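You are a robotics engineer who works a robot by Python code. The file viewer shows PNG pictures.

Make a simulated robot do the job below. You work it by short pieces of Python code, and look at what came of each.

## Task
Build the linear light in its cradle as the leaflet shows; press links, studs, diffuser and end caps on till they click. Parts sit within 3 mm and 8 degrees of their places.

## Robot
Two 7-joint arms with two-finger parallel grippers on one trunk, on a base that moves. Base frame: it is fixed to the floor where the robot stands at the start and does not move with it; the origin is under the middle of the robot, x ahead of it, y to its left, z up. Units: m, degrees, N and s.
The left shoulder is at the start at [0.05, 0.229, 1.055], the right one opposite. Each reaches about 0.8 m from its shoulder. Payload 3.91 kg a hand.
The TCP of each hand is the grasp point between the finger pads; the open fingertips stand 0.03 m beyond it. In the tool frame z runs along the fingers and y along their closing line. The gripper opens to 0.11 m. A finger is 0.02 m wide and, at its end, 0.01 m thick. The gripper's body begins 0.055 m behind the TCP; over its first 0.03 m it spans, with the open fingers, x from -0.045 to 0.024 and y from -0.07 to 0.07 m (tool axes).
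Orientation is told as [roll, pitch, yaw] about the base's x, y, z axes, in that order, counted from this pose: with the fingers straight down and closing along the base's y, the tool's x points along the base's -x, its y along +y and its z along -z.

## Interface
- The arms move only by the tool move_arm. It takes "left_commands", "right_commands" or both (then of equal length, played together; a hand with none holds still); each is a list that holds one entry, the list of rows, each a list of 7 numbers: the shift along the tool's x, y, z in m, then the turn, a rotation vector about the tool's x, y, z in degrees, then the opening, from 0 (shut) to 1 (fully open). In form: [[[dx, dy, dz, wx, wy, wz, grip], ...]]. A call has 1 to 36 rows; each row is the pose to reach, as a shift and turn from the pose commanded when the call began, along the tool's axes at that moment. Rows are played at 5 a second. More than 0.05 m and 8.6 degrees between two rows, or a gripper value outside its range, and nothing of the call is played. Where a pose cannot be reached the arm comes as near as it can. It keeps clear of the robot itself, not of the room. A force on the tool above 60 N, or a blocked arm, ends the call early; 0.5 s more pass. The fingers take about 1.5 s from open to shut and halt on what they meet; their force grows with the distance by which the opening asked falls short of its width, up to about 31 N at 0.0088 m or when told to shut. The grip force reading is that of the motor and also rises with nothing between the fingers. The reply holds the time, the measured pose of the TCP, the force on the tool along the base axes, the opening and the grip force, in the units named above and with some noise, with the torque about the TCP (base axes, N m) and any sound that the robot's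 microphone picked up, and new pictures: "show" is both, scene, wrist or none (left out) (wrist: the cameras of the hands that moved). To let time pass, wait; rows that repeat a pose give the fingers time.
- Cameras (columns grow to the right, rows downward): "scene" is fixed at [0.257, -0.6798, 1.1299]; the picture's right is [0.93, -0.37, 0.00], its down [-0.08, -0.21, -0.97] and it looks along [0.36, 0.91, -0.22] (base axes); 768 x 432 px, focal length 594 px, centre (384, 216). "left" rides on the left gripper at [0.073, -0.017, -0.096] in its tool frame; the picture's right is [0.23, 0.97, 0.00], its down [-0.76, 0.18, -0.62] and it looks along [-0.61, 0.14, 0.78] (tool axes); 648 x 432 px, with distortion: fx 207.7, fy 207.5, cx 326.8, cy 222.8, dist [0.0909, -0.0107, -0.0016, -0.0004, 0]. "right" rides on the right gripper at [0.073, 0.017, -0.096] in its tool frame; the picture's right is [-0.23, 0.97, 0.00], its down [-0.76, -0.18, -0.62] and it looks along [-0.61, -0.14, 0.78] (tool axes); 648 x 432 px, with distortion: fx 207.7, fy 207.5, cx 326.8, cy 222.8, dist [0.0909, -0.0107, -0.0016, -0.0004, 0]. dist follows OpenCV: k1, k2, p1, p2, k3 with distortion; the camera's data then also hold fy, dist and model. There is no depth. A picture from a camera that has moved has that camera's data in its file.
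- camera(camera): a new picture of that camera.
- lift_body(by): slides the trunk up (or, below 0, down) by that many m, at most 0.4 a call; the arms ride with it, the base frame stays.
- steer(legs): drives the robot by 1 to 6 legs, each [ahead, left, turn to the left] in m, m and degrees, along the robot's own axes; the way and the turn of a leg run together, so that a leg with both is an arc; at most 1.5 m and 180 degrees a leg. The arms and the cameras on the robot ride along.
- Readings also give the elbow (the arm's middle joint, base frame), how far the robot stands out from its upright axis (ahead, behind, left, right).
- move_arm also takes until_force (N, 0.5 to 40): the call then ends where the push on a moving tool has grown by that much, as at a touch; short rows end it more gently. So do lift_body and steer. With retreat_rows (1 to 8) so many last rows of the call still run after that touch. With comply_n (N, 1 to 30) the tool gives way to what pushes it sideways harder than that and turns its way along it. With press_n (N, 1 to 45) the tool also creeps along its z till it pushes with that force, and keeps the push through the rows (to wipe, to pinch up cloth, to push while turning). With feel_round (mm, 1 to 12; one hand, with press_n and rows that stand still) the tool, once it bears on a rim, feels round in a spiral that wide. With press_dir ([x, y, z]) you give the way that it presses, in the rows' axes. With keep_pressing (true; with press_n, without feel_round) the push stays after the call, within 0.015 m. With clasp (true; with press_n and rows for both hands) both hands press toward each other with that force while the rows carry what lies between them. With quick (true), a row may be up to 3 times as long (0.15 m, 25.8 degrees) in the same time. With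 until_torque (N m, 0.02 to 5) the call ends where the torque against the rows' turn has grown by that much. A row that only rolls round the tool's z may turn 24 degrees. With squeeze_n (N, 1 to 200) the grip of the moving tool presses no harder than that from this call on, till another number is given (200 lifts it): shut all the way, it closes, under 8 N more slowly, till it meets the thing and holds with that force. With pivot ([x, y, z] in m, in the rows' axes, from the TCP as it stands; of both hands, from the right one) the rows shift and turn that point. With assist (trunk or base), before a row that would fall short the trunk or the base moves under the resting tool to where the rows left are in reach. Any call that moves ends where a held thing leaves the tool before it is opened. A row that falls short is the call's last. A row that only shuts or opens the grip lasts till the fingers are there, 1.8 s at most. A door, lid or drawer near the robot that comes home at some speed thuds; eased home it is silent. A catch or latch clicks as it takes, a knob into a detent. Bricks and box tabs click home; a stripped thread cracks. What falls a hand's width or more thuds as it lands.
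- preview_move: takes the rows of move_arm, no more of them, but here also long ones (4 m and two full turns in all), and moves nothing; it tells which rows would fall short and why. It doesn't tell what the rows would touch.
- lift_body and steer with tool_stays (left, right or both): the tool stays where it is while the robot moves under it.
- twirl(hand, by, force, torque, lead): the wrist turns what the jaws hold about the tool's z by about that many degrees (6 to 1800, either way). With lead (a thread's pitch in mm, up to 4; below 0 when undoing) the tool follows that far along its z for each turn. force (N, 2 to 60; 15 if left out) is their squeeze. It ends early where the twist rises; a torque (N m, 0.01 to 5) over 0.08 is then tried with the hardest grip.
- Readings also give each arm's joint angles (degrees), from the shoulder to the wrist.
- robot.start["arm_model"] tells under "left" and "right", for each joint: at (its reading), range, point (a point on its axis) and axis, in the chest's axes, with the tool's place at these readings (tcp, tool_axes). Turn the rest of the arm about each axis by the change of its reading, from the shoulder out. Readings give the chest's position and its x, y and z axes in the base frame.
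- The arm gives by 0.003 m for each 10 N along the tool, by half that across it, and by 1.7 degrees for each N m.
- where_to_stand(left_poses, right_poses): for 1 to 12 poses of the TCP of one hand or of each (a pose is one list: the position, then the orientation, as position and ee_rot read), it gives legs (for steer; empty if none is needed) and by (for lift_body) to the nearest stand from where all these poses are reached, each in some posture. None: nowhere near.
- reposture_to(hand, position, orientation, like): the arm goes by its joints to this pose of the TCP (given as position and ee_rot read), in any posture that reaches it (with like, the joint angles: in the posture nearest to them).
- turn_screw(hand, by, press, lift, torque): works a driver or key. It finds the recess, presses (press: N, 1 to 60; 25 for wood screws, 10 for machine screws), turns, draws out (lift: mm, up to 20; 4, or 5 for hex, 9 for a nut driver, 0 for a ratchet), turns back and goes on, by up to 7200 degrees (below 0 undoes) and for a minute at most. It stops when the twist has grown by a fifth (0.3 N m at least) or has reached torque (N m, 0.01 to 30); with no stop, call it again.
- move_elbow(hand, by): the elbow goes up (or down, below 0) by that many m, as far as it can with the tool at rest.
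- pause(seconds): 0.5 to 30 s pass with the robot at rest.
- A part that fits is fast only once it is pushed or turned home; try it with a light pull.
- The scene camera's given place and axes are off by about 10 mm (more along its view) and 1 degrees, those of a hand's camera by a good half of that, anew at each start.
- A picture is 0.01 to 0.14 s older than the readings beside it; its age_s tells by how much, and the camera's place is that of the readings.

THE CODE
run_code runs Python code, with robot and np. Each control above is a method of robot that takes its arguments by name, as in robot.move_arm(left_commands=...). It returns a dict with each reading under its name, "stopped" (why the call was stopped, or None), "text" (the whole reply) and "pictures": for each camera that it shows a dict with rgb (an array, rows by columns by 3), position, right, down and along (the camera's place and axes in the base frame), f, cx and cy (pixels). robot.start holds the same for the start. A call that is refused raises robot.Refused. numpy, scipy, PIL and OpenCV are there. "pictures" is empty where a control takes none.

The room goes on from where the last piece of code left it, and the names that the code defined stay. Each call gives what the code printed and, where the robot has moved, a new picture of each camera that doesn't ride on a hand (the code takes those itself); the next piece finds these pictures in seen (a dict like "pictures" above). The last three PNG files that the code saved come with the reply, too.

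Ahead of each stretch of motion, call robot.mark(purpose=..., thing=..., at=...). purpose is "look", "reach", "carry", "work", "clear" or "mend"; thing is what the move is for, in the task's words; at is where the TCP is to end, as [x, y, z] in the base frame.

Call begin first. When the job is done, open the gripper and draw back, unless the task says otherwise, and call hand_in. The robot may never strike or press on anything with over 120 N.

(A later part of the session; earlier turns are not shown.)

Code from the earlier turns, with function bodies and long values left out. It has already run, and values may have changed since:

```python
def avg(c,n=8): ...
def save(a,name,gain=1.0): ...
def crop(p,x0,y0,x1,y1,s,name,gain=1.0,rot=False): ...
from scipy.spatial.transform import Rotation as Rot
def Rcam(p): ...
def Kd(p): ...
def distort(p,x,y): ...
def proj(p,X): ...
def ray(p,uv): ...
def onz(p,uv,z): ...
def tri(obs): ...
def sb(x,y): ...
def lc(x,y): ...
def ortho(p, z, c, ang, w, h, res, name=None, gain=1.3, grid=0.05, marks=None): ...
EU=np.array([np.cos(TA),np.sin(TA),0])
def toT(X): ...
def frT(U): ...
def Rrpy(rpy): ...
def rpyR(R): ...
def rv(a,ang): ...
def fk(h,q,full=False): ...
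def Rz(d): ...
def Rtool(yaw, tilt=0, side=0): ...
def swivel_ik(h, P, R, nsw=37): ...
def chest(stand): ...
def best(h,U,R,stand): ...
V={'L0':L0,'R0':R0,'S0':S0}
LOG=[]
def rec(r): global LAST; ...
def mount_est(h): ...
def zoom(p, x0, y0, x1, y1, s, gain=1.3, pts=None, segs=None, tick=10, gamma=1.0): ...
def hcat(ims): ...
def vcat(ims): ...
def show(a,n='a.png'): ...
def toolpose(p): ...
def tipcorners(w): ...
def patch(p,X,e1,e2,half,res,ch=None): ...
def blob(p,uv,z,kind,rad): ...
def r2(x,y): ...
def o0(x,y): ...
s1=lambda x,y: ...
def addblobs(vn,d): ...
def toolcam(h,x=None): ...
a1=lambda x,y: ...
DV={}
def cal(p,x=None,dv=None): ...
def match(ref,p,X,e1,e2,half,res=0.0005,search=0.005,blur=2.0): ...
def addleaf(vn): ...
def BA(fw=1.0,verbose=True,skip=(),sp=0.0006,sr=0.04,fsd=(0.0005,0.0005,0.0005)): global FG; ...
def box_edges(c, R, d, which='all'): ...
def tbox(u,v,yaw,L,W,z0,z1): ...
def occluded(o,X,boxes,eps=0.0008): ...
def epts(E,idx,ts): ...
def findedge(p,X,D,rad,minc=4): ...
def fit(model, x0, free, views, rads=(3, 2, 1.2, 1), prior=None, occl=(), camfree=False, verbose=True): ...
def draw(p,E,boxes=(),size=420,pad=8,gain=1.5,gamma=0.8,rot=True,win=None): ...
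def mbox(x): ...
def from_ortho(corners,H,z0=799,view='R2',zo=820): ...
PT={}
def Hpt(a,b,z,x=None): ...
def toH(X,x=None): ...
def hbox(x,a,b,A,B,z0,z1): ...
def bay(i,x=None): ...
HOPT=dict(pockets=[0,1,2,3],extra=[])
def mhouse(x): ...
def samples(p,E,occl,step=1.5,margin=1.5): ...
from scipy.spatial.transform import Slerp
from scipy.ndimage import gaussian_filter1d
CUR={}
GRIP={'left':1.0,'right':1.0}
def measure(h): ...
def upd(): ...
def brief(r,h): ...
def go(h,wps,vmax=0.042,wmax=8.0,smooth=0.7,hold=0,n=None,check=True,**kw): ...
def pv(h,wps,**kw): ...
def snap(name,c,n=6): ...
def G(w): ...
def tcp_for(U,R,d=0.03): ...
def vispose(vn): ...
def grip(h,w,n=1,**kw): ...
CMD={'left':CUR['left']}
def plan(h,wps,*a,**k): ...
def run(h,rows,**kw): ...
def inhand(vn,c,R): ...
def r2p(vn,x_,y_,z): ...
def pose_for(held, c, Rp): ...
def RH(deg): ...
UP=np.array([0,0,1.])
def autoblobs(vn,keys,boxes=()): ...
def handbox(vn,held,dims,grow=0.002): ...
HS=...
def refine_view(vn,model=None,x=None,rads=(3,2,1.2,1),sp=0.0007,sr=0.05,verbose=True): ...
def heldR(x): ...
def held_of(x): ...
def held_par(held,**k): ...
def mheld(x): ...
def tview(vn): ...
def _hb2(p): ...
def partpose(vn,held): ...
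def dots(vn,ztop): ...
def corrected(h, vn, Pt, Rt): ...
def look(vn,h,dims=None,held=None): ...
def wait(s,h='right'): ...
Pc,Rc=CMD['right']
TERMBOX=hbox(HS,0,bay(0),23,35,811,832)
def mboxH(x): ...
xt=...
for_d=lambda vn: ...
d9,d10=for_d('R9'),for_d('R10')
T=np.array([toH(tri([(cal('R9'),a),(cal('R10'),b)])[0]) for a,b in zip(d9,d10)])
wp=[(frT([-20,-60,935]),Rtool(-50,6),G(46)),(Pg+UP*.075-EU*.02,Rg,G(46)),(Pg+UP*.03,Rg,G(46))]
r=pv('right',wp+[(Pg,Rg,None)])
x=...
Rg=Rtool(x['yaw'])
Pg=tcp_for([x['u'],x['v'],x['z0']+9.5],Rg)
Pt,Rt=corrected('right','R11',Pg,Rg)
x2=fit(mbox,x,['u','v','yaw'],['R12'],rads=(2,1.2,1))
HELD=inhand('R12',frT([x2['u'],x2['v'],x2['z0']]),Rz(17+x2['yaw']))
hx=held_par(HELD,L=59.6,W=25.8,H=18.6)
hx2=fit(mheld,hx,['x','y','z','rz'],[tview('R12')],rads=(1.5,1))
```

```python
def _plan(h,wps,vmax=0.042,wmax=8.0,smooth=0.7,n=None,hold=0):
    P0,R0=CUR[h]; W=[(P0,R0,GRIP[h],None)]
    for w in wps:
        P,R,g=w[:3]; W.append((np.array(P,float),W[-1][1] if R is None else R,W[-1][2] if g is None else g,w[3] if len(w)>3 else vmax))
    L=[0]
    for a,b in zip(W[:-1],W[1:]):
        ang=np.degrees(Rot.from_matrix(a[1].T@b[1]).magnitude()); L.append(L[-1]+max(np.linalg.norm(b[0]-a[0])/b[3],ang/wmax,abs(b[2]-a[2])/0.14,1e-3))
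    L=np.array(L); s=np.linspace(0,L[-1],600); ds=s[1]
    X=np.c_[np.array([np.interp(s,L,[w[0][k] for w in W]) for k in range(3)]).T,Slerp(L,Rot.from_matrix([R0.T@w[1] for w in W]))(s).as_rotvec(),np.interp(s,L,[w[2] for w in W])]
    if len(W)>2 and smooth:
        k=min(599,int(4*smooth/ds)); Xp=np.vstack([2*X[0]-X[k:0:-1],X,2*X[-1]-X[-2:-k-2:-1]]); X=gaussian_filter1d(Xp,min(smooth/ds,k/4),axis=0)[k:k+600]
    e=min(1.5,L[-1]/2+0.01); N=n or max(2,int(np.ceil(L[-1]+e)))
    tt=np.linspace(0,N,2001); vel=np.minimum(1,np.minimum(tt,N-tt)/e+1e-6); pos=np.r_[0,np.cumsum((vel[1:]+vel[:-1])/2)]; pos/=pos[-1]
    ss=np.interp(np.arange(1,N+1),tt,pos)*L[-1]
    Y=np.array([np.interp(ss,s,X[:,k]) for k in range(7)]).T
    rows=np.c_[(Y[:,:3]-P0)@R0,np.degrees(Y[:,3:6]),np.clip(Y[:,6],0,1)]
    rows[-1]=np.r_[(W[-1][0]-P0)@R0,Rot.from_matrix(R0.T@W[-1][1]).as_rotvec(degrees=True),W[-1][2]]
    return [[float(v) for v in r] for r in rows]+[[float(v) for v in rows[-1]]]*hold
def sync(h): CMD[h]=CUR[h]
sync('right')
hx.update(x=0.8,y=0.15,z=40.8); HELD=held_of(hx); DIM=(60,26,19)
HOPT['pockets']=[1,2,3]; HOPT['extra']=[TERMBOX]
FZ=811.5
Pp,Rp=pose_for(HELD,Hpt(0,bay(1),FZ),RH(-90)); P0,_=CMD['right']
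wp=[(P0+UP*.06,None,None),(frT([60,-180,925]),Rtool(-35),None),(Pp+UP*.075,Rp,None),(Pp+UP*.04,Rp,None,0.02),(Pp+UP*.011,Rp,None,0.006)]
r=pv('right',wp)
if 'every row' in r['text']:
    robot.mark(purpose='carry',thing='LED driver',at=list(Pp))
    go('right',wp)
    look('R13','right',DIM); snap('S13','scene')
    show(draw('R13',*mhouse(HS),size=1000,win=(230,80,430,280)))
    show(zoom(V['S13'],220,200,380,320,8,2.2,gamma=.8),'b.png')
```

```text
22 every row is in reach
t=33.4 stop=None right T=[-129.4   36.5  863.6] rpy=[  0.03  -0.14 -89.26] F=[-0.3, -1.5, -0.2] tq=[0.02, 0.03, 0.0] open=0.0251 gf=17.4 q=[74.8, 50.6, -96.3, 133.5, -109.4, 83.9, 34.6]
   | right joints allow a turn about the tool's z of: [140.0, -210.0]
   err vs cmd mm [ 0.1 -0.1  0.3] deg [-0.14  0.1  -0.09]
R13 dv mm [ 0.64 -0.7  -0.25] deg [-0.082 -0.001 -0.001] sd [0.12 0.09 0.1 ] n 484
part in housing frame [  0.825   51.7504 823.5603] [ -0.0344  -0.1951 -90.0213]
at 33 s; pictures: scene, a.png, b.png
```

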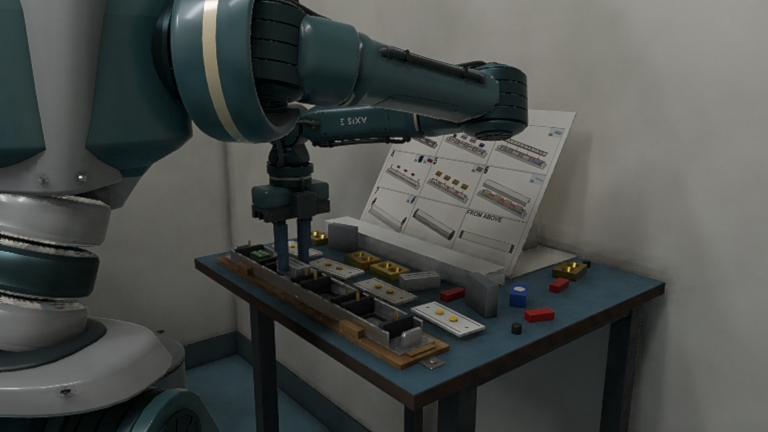

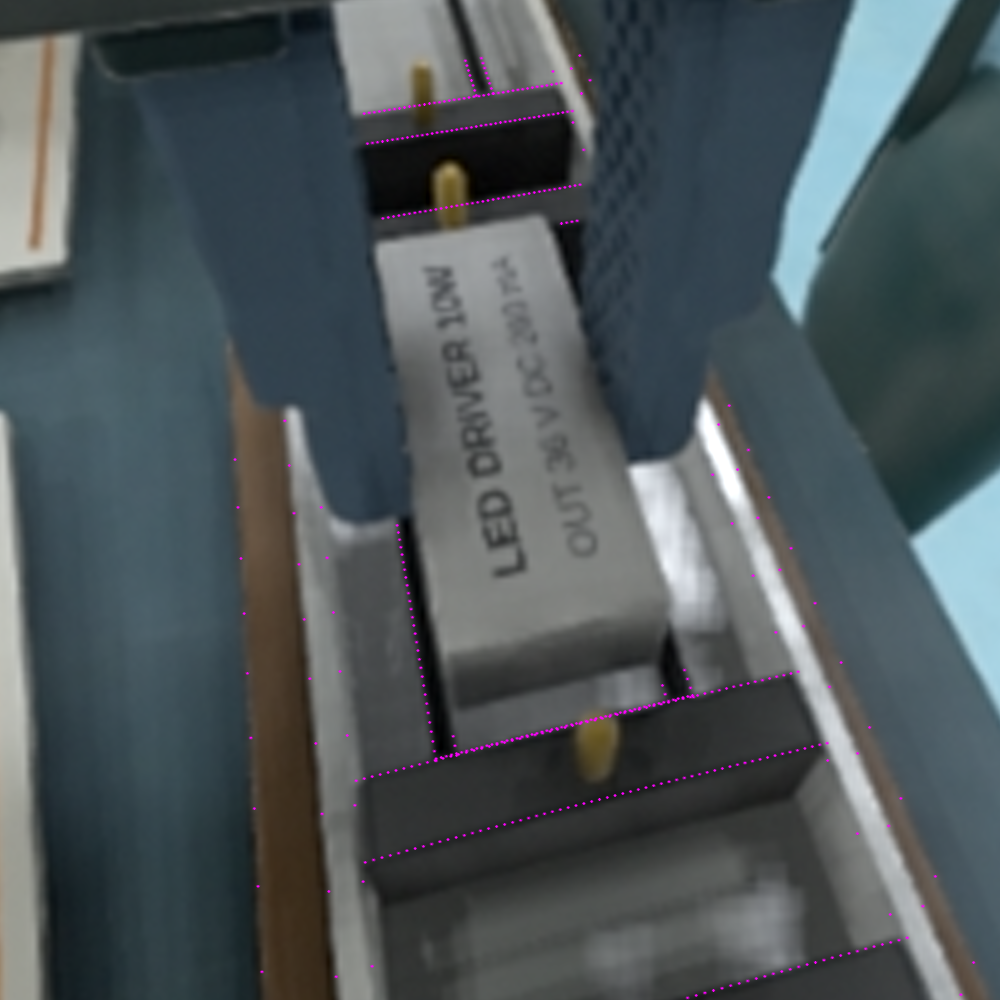

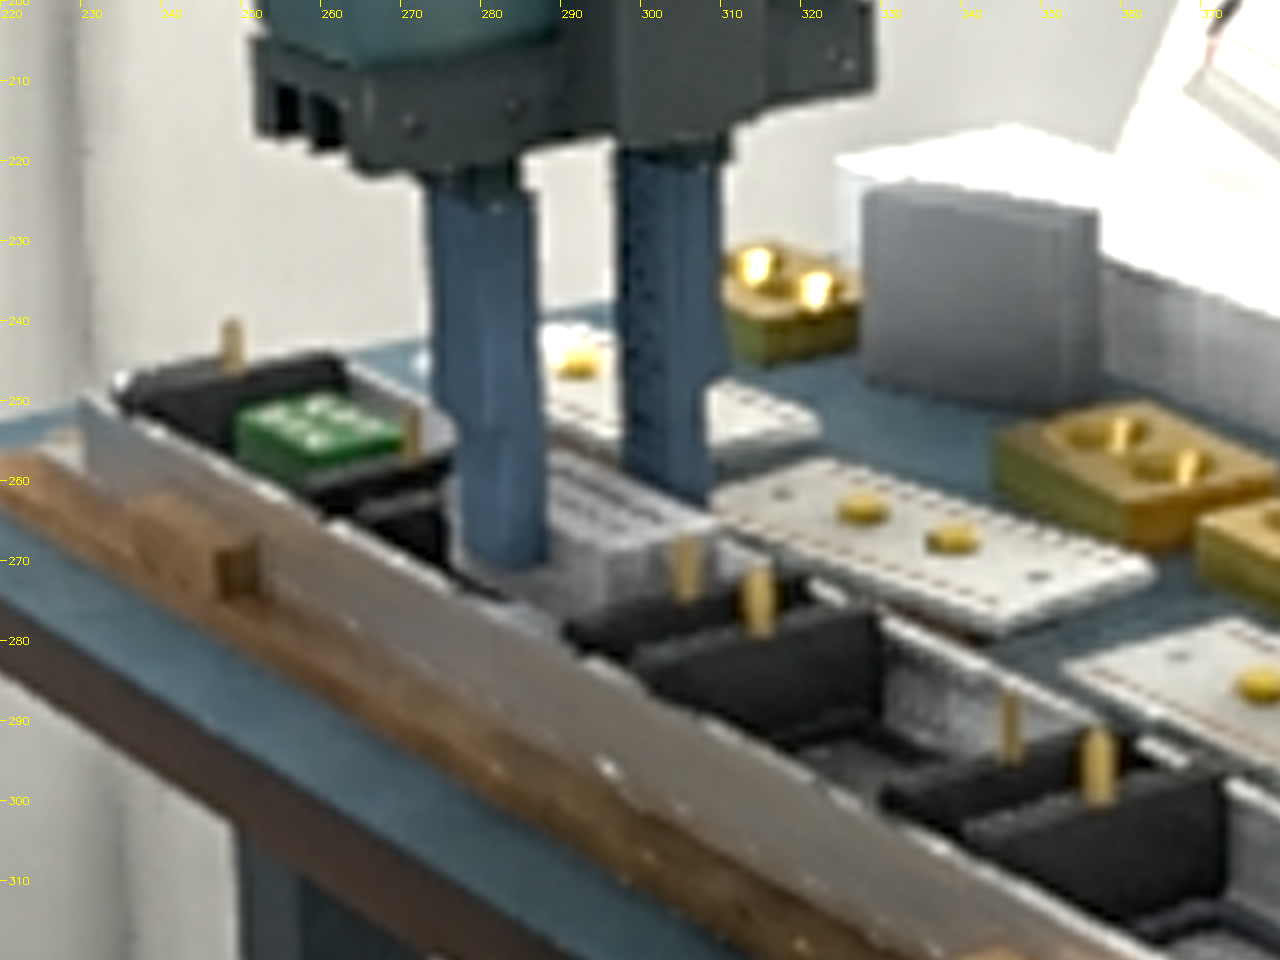

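```python
print(fit(mheld,hx,['x','y','z','rz'],[tview('R13')],rads=(1.5,1)) and '')
def lower(h,vn,c,Rp,held,first=0.004,over=0.002,force=5,v=0.003,**kw):
    Pt,Rt=corrected(h,vn,*pose_for(held,c,Rp)); z0=CMD[h][0][2]
    mid=Pt.copy(); mid[2]=z0-first
    return go(h,[(mid,Rt,None,0.002),(Pt-UP*over,Rt,None,v)],smooth=0.3,until_force=force,**kw)
lower('right','R13',Hpt(0,bay(1),FZ),RH(-90),HELD)
look('R14','right',DIM)
show(draw('R14',*mhouse(HS),size=1000,win=(230,80,430,280)))
```

```text
{'x': '0.71~0.06', 'y': '0.27~0.04', 'z': '40.81~0.12', 'rz': '0.58~0.09'} n 169 rms 0.19

t=35.4 stop=stopped in row 7 (right hand): the force on the tool changed by as much as was asked; the commanded pose now lies on the row's line, as far along as the tool got right T=[-130.4   36.4  853.5] rpy=[  0.29   0.18 -89.31] F=[0.2, 0.2, 0.2] tq=[0.0, 0.03, 0.05] open=0.0251 gf=17.3 q=[73.3, 50.4, -97.2, 133.2, -111.9, 82.9, 34.9]
   | right joints allow a turn about the tool's z of: [140.0, -210.0]
   | stopped in row 7 (right hand): the force on the tool changed by as much as was asked; the commanded pose now lies on the row's line, as far along as the tool got
   err vs cmd mm [-0.1 -0.8  4.3] deg [-0.02 -0.12 -0.16]
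R14 dv mm [ 0.04  0.17 -0.56] deg [-0.01   0.004  0.058] sd [0.11 0.08 0.09] n 423
part in housing frame [ -0.4057  52.2644 812.6378] [  0.1979   0.1585 -90.0832]
at 35 s; pictures: scene, a.png
```

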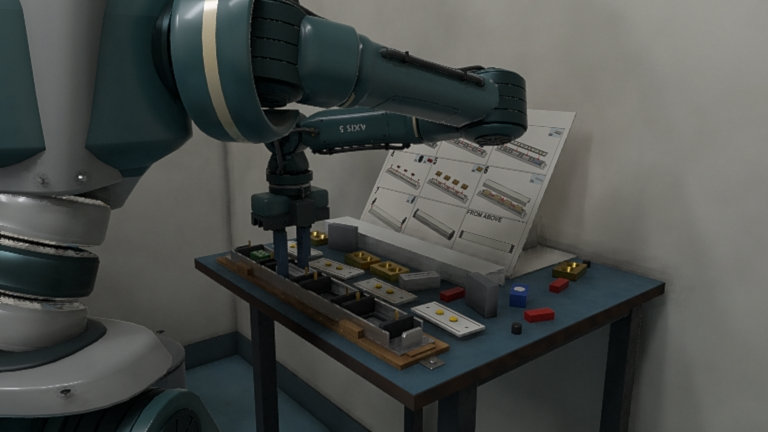

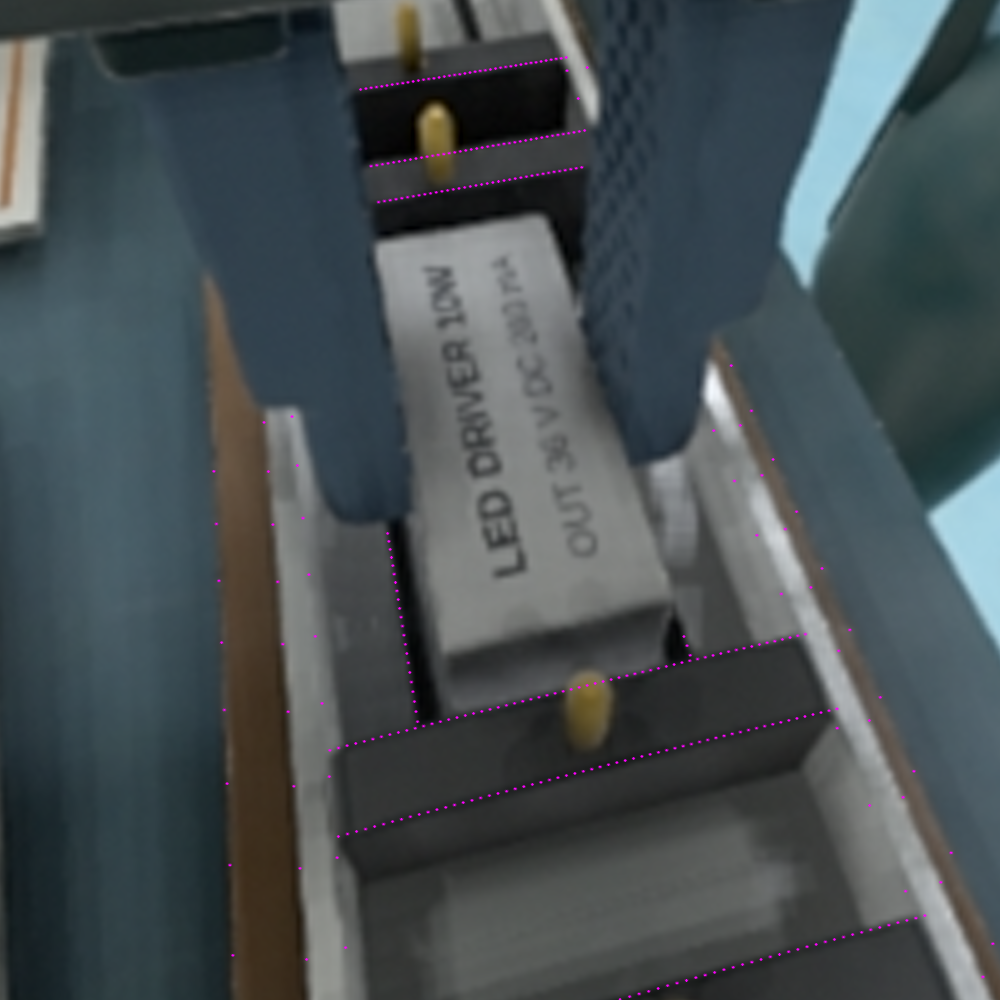

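```python
Pc,Rc=CMD['right']
robot.mark(purpose='clear',thing='LED driver',at=list(Pc+UP*.07))
grip('right',29.5)
go('right',[(Pc+UP*.018,Rc,G(30)),(Pc+UP*.07,Rc,G(44))],vmax=0.025,smooth=0.3)
DRVB=hbox(HS,0,bay(1),27,61,811,831.5); HOPT['pockets']=[2,3]; HOPT['extra']=[TERMBOX,DRVB]
look('R15','right')
xt=fit(mboxH,dict(a=0,b=52.5,yaw=90,L=59.6,W=25.8,H=18.8,z0=811.8,which='top'),['a','b','yaw'],['R15'],rads=(2,1.2,1),occl=mhouse(HS)[1][:-2])
show(draw('R15',*mboxH(xt),size=800,pad=35))
robot.mark(purpose='reach',thing='sensor',at=list(frT([107.6,-216.7,840])))
r=rec(robot.steer(legs=[[0,0,-38]])); upd(); sync('left'); sync('right'); brief(r,'right'); brief(r,'left'); print(r['robot x, y, heading'],toT([*r['robot x, y, heading'][:2],0]))
snap('R16','right');snap('L16','left');snap('S16','scene')
crop(V['R16'],0,0,648,432,2,'b.png',1.3,rot=True);crop(V['L16'],0,0,648,432,2,'c.png',1.3,rot=True)
```

```text
t=35.9 stop=None right T=[-130.3   36.4  853.4] rpy=[  0.29   0.17 -89.32] F=[0.3, 0.6, -0.1] tq=[0.03, -0.01, 0.04] open=0.029 gf=0.0 q=[73.3, 50.4, -97.2, 133.2, -111.9, 82.9, 34.9]
   | left_mean force: [-0.05, 0.29, -0.04]
   | right_mean force: [-0.07, 0.23, 0.35]
   | right joints allow a turn about the tool's z of: [140.0, -210.0]
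   err vs cmd mm [ 0. -0. -0.] deg [-0.01  0.   -0.01]
t=37.3 stop=None right T=[-129.5   36.3  923.9] rpy=[  0.31   0.46 -89.17] F=[0.2, -0.3, -3.2] tq=[0.09, 0.04, -0.01] open=0.0342 gf=0.1 q=[80.9, 51.7, -89.4, 137.1, -99.1, 89.4, 35.5]
   | right joints allow a turn about the tool's z of: [140.0, -200.0]
   err vs cmd mm [ 0.9 -0.1  0.4] deg [ 0.28 -0.01  0.14]
R15 dv mm [-0.83 -1.2  -2.47] deg [ 0.061  0.005 -0.015] sd [0.18 0.16 0.21] n 546
{'a': '-1.42~0.07', 'b': '52.03~0.16', 'yaw': '90.50~0.31'} n 126 rms 0.15
t=39.7 stop=None right T=[-153.6 -180.3  923.3] rpy=[   0.29    0.62 -126.55] F=[0.5, 0.0, -3.0] tq=[0.08, -0.06, -0.01] open=0.0342 gf=0.0 q=[80.8, 51.7, -89.4, 137.1, -99.2, 89.4, 35.5]
t=39.7 stop=None left T=[ -72.7  111.1 1193.1] rpy=[-0.08 -0.04  3.62] F=[-0.2, -0.4, 0.6] tq=[0.01, 0.01, -0.02] open=0.11 gf=0.1 q=[110.1, 32.1, -71.9, 97.8, -67.2, 114.9, -106.3]
[0.1456, 0.0101, 20.4] [-465.0927  -35.4699    0.    ]
at 40 s; pictures: scene, a.png, b.png, c.png
```

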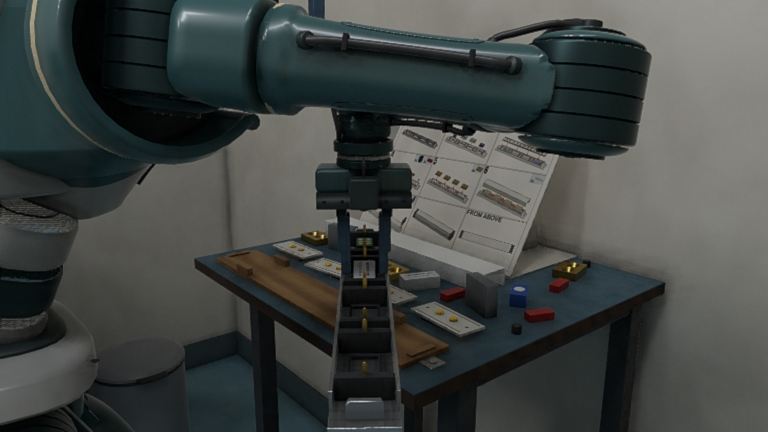

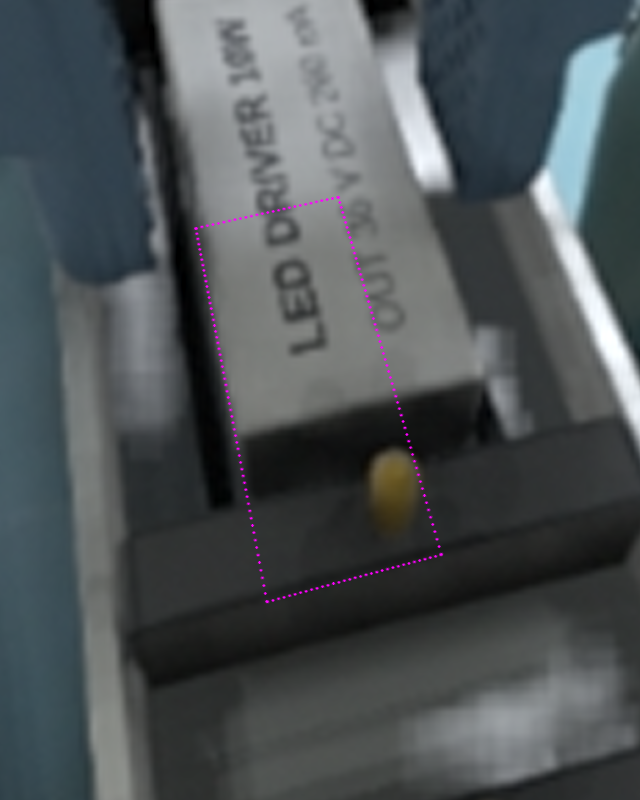

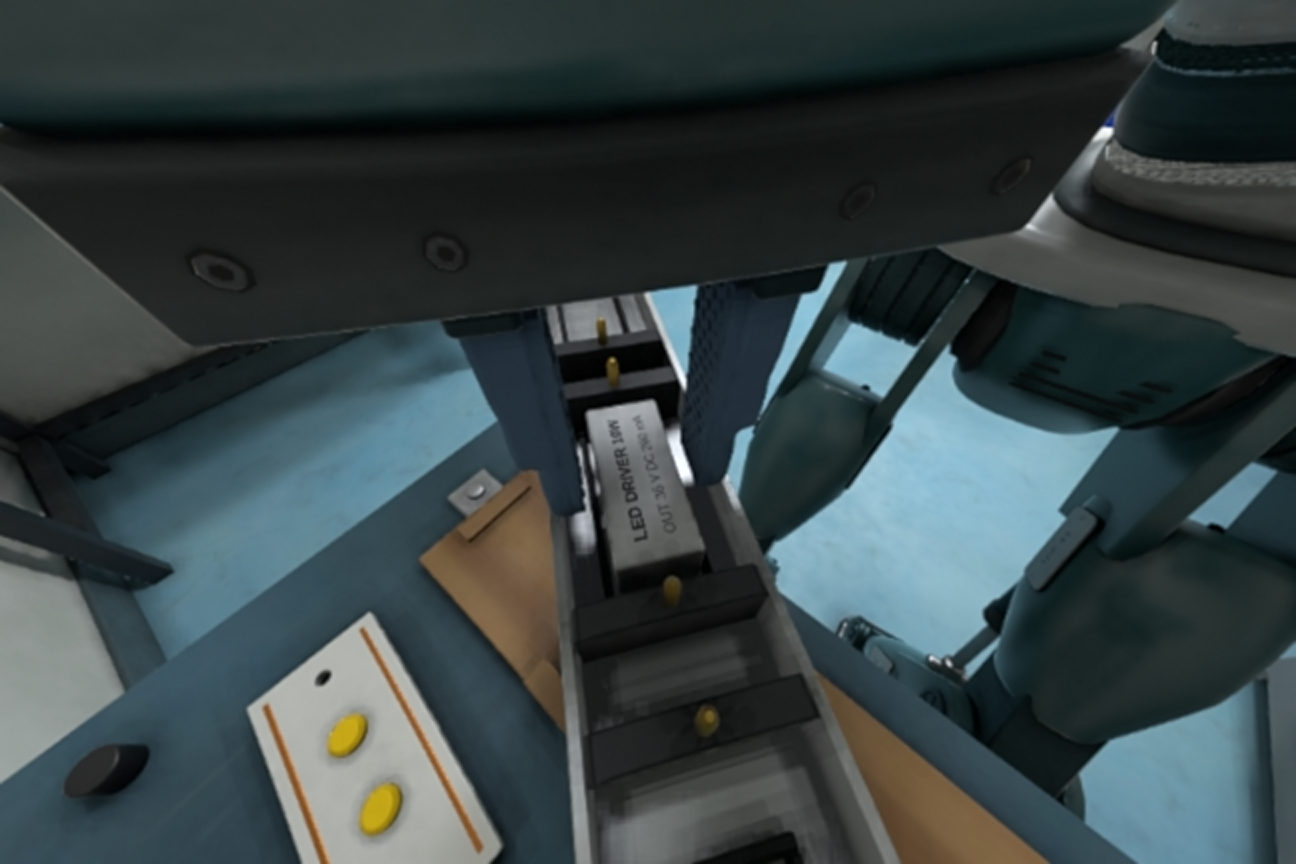

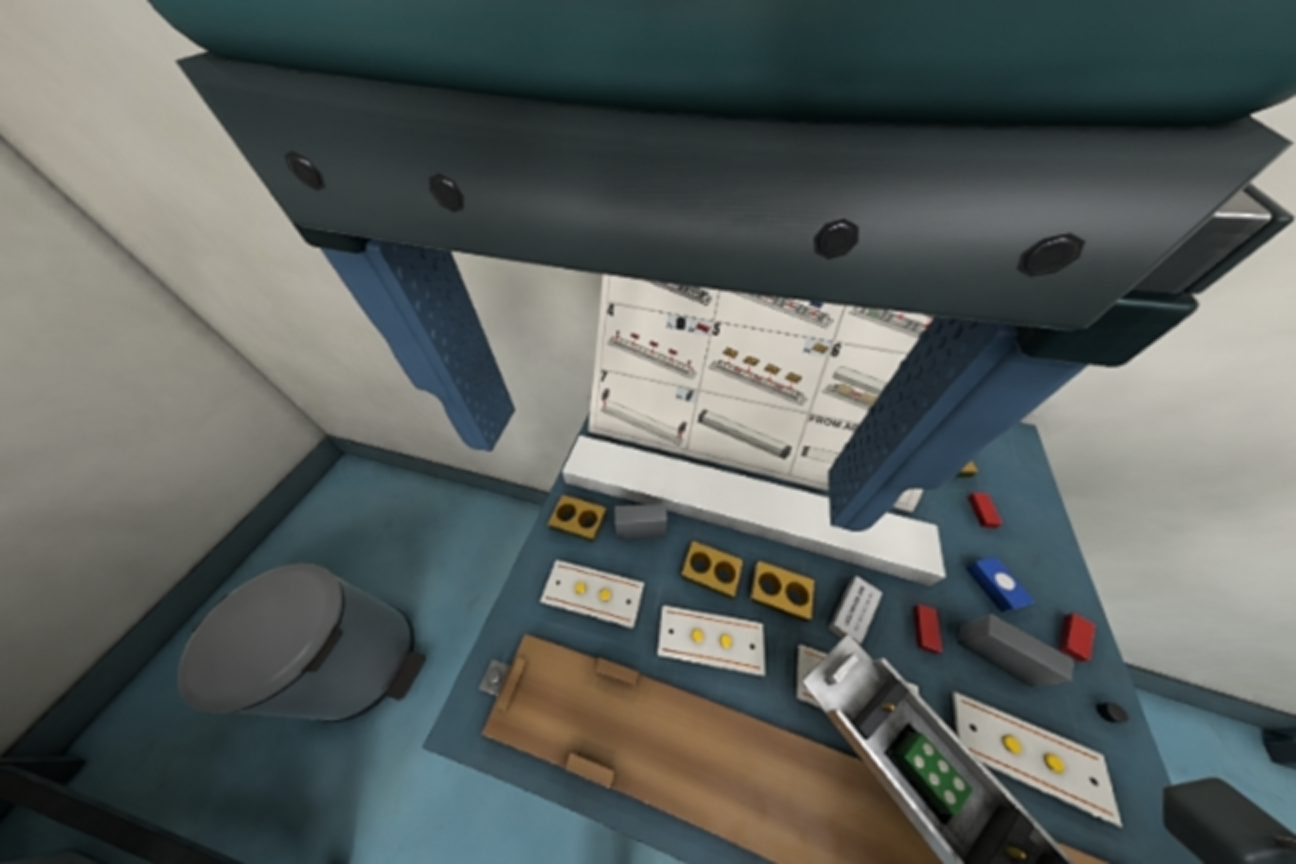

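```python
def mhouse_only(x):
    keep=dict(HOPT); HOPT['extra']=[]
    E,B=mhouse(x); HOPT.update(keep)
    E=E[:-4]; B=[b for b in B[:-1] if not (abs(b[2][0]-.010)<1e-6 and abs(b[2][1]-.040)<1e-6)]
    return E,B
def xform(EB,Rm,c0,c1):
    E,B=EB; f=lambda X:Rm@(X-c0)+c1
    return [(f(e[0]),f(e[1]),Rm@e[2],Rm@e[3])+tuple(e[4:]) for e in E],[(f(b[0]),Rm@b[1],b[2]) for b in B]
HOPT['pockets']=[2,3]
E0,B0=mhouse_only(HS); B0=B0+[TERMBOX,DRVB]; C0=Hpt(0,bay(1),829)
P14,R14=vispose('R14')
def mfree(x):
    Rm=RH(x['yaw'])@Rot.from_euler('xy',[x['rx'],x['ry']],degrees=True).as_matrix()@RH(0).T
    return xform((E0,B0),Rm,C0,frT([x['u'],x['v'],x['z']]))
DV.pop('R15',None)
P,R=vispose('R16'); c=P+R@R14.T@(C0-P14); x0=dict(zip('uvz',toT(c)),yaw=-37.3,rx=0,ry=0); x0['z']-=3; print(x0)
show(vcat([hcat([draw('R16',*mfree(x0),size=700),draw('L16',*mfree(x0),size=700)]),zoom(V['S16'],280,190,450,432,3,2,gamma=.8)]))
```

```text
{'u': np.float64(-152.23948884910075), 'v': np.float64(-180.10088603249892), 'z': np.float64(896.2061365395625), 'yaw': -37.3, 'rx': 0, 'ry': 0}
at 40 s; pictures: a.png
```

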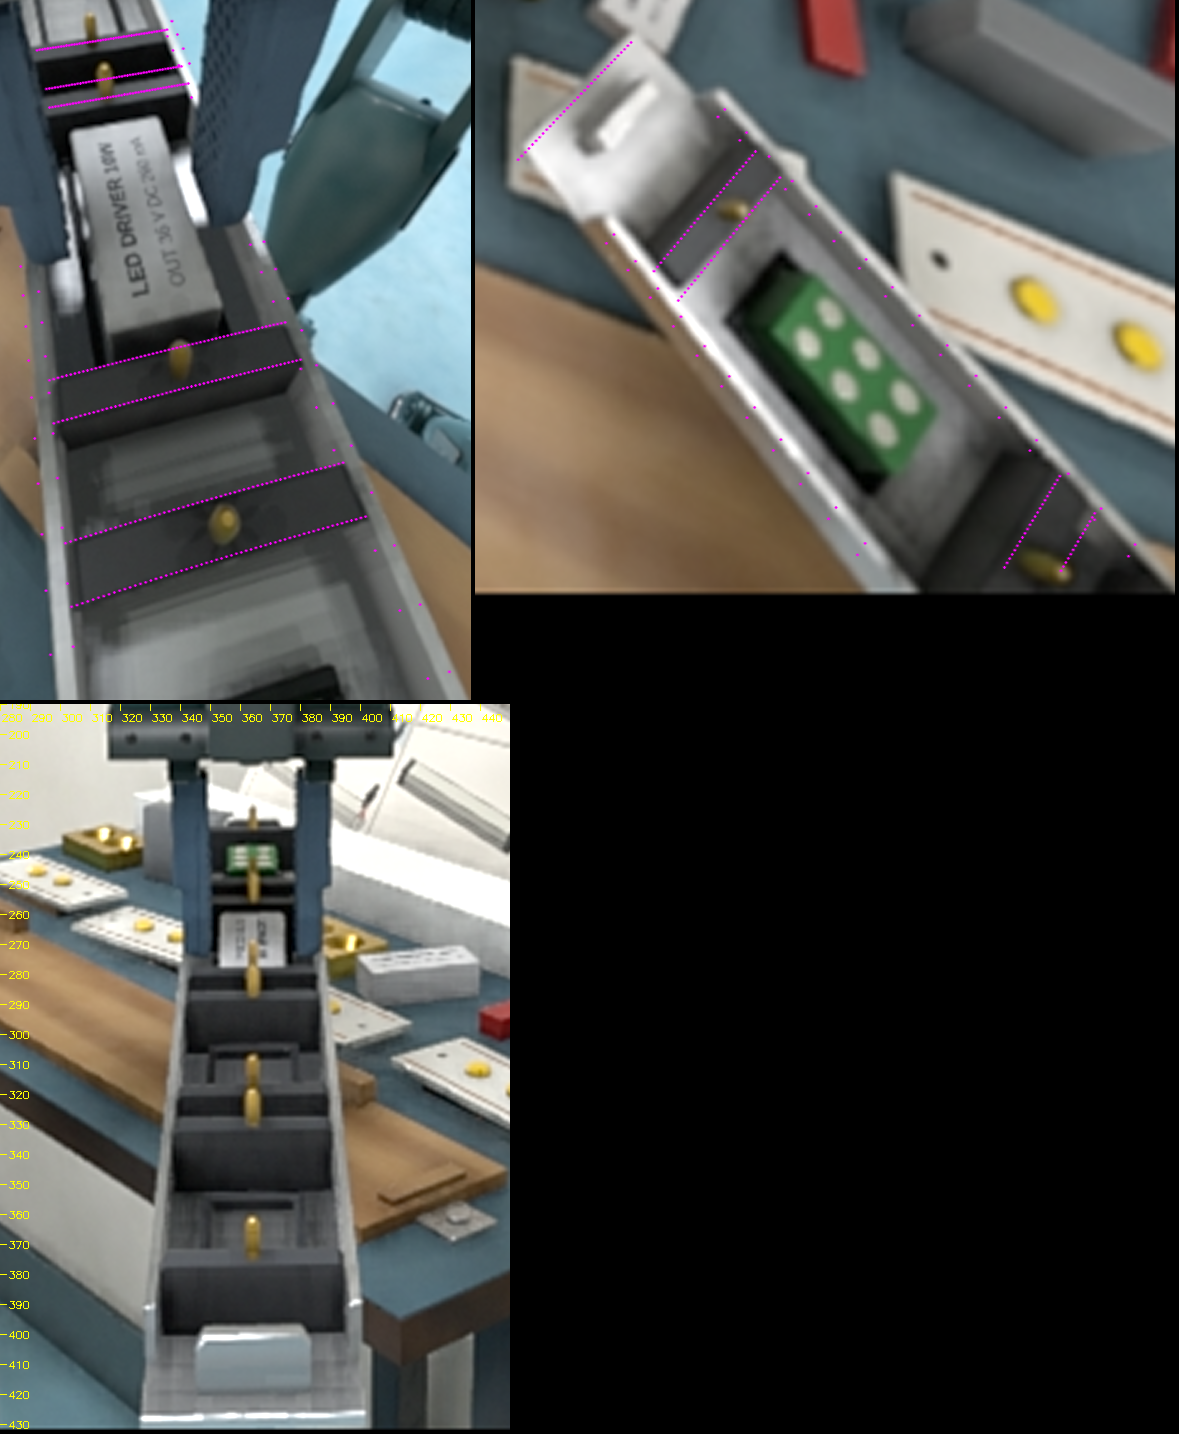

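```python
bx=mfree(x0)[1]+[(Hpt(0,0,0)*0+mfree(x0)[1][-3][0],mfree(x0)[1][-3][1],mfree(x0)[1][-3][2]+[.01,.01,.03])]
autoblobs('L16',['h1','h2','h3','h4','h7','h8','l1','l2','l3','l4','l7','l8','dot'],bx); autoblobs('R16',['h8','l7','l8'],bx); print(addleaf('L16'))
autoblobs('R10',['h2','h3','h4','h1'],mhouse(HS)[1]); autoblobs('R13',['h3','h4','h5','h6'],mhouse(HS)[1]); autoblobs('R11',['dot']); 
BA(2.0,fsd=(.001,.001,.001));
xf=fit(mfree,x0,['u','v','z','yaw','rx','ry'],['R16','L16'],rads=(4,3,2,1.2,1))
xf=fit(mfree,xf,['u','v','z','yaw','rx','ry'],['R16','L16','S16'],rads=(3,2,1.2,1))
show(hcat([draw('R16',*mfree(xf),size=700),draw('L16',*mfree(xf),size=600),draw('S16',*mfree(xf),size=900,gain=2)]))
print('fingertips',toT(vispose('R16')[0]+vispose('R16')[1][:,2]*.03))
```

```text
L16 {'h1': [-0.9, 0.1], 'h2': [-0.9, 0.1], 'h3': [-0.7, 0.2], 'h4': [-0.8, 0.2], 'h7': [-0.4, 0.6], 'h8': [-0.7, 0.7], 'l1': [-0.9, 0.1], 'l2': [-0.8, 0.1], 'l3': [-0.8, 0.3], 'l4': [-0.7, 0.2], 'l7': [-0.5, 0.6], 'l8': [-0.7, 0.6], 'dot': [-0.4, 0.3]}
R16 {'h8': [-2.2, 1.6], 'l7': [-3.0, 1.8], 'l8': [-2.6, 2.0]}
0
R10 {'h2': [0.2, 0.2], 'h3': [0.1, 0.3]}
R13 {'h4': [0.1, 0.4], 'h5': [0.2, 0.3]}
R11 {'dot': [0.8, 1.4]}
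left mm [ 3.13 -3.94  3.9 ] deg [ 0.397  0.754 -0.377] sd [0.26 0.64 0.92] [0.083 0.069 0.049]
right mm [-2.36 -2.3   7.05] deg [-0.401  0.298  0.097] sd [0.28 0.63 0.84] [0.079 0.075 0.052]
scene mm [  4.01   0.7  -10.43] deg [-0.916 -0.052 -0.394] sd [1.62 1.99 1.23] [0.102 0.097 0.113]
finger [ 9.6166 55.5592 29.6777]
{'L0': 0.06, 'L1': 0.04, 'L16': 0.06, 'L2': 0.07, 'R0': 0.08, 'R1': 0.06, 'R10': 0.04, 'R11': 0.03, 'R13': 0.03, 'R16': 0.15, 'R2': 0.04, 'R5': 0.08, 'S1': 0.11, 'S2': 0.04, 'Fleft': 0.31, 'Fright': 0.2}
dot [ 107.1 -216.   820.2]; h1 [-38.6 224.7 811.5]; h2 [-34.3 145.2 811.5]; h3 [-47.2  95.  811.3]; h4 [-35.   15.9 811.2]; h5 [-40.3 -39.  811.2]; h6 [ -39.1 -119.1  810.8]; h7 [ -33.3 -169.4  811.2]; h8 [ -38.3 -249.2  810.8]; l1 [-37.  199.  813.1]; l2 [-35.6 171.  813.2]; l3 [-43.2  69.2 813. ]; l4 [-38.9  41.6 812.9]; l5 [-39.9 -65.  812.8]; l6 [-39.5 -93.1 812.8]; l7 [ -34.9 -195.4  812.8]; l8 [ -36.7 -223.2  812.8]; 
fingers [[-0.6, 0.1], [0.4, 0.0], [-0.1, -0.2], [0.1, -0.3]] [[0.2, -0.0], [-0.3, 0.4], [0.1, -0.1], [-0.1, 0.2]]
{'L0': [0.4, 0.3, -0.4], 'L1': [0.5, 0.3, 0.3], 'L16': [-0.8, 0.7, 0.5], 'L2': [0.3, 0.1, 0.1], 'R0': [-0.3, -0.3, -0.2], 'R1': [-0.6, -0.6, 0.0], 'R10': [-0.9, -0.1, -0.7], 'R11': [-0.5, -0.4, -0.1], 'R13': [0.3, -0.4, 0.2], 'R16': [1.1, 0.1, 0.3], 'R2': [0.2, 0.7, -0.4], 'R5': [0.2, -0.4, 0.5]}
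{'u': '-151.39~0.04', 'v': '-179.65~0.03', 'z': '894.45~0.05', 'yaw': '-37.35~0.03', 'rx': '2.11~0.04', 'ry': '-0.10~0.14'} n 585 rms 0.18
{'u': '-150.94~0.03', 'v': '-180.18~0.03', 'z': '893.78~0.04', 'yaw': '-37.20~0.02', 'rx': '2.09~0.02', 'ry': '0.46~0.11'} n 1422 rms 0.23
fingertips [-152.2641 -180.7708  893.8775]
at 40 s; pictures: a.png
```

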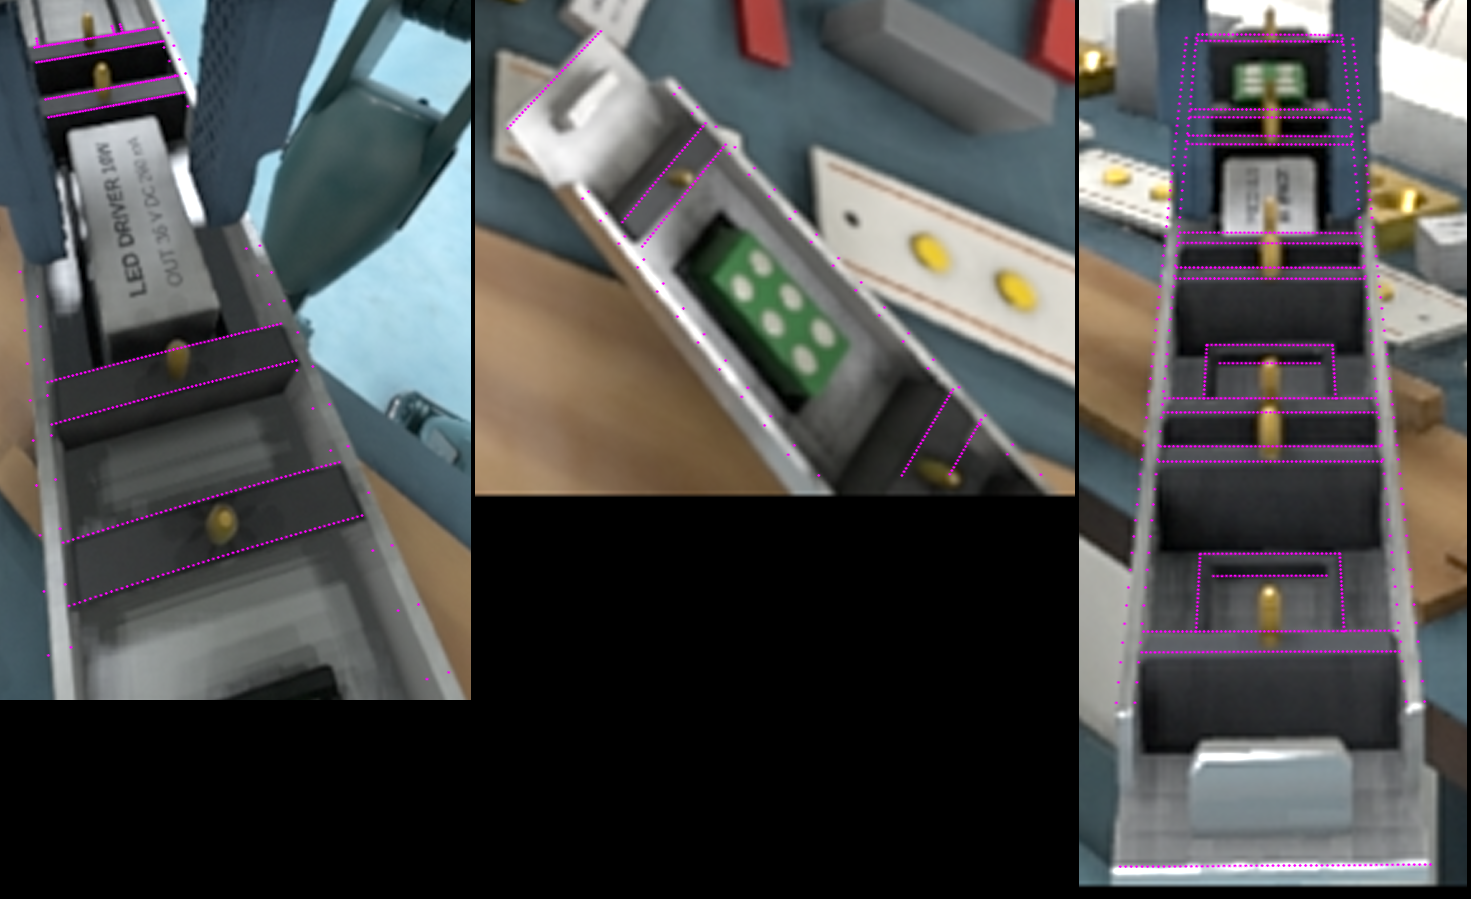

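```python
def house_in_hand(vn,x):
    P,R=vispose(vn); Rm=RH(x['yaw'])@Rot.from_euler('xy',[x['rx'],x['ry']],degrees=True).as_matrix()
    return R.T@(frT([x['u'],x['v'],x['z']])-P),R.T@Rm
def house_x(vn,hh):
    P,R=vispose(vn); e=Rot.from_matrix(RH(0).T@R@hh[1]).as_euler('xyz',degrees=True)
    return dict(zip('uvz',toT(P+R@hh[0])),rx=e[0],ry=e[1],yaw=e[2])
a16=fit(mfree,xf,['u','v','z','yaw','rx'],['R16'],rads=(2,1.2,1)); h16=house_in_hand('R16',a16)
a15=fit(mfree,house_x('R15',h16),['u','v','z','yaw','rx'],['R15'],rads=(3,2,1.2,1)); h15=house_in_hand('R15',a15)
for hh in (h15,h16): print(hh[0]*1e3,Rot.from_matrix(hh[1]@h15[1].T).as_rotvec(degrees=True))
d=np.abs(V['R15']['rgb']-V['R16']['rgb'])
show(hcat([zoom(V['R14'],270,80,400,280,4,2.5,tick=0)[::-1,::-1],zoom(V['R15'],270,80,400,280,4,2.5,tick=0)[::-1,::-1],zoom(V['R16'],270,80,400,280,4,2.5,tick=0)[::-1,::-1]]))
show(vcat([ortho(cal('L16'),0.812,Hpt(0,130,0)[:2],17.75,0.3,0.12,0.0002,None,1.6,grid=0.02),hcat([zoom(V['S16'],210,240,310,300,7,2.2,gamma=.8),zoom(V['S16'],370,290,470,380,7,2.2,gamma=.8)])]),'b.png')
show(zoom(V['S16'],325,250,400,300,18,2.2,gamma=.8),'c.png')
```

```text
{'u': '-151.41~0.05', 'v': '-179.70~0.03', 'z': '894.31~0.08', 'yaw': '-37.30~0.04', 'rx': '2.03~0.07'} n 443 rms 0.15
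{'u': '-129.29~0.05', 'v': '37.85~0.03', 'z': '895.58~0.08', 'yaw': '-0.06~0.05', 'rx': '1.87~0.06'} n 442 rms 0.16
[ 1.4274 -0.0005 29.3942] [0. 0. 0.]
[ 1.3712  0.0485 29.5873] [ 0.0011 -0.0305 -0.1185]
at 40 s; pictures: a.png, b.png, c.png
```

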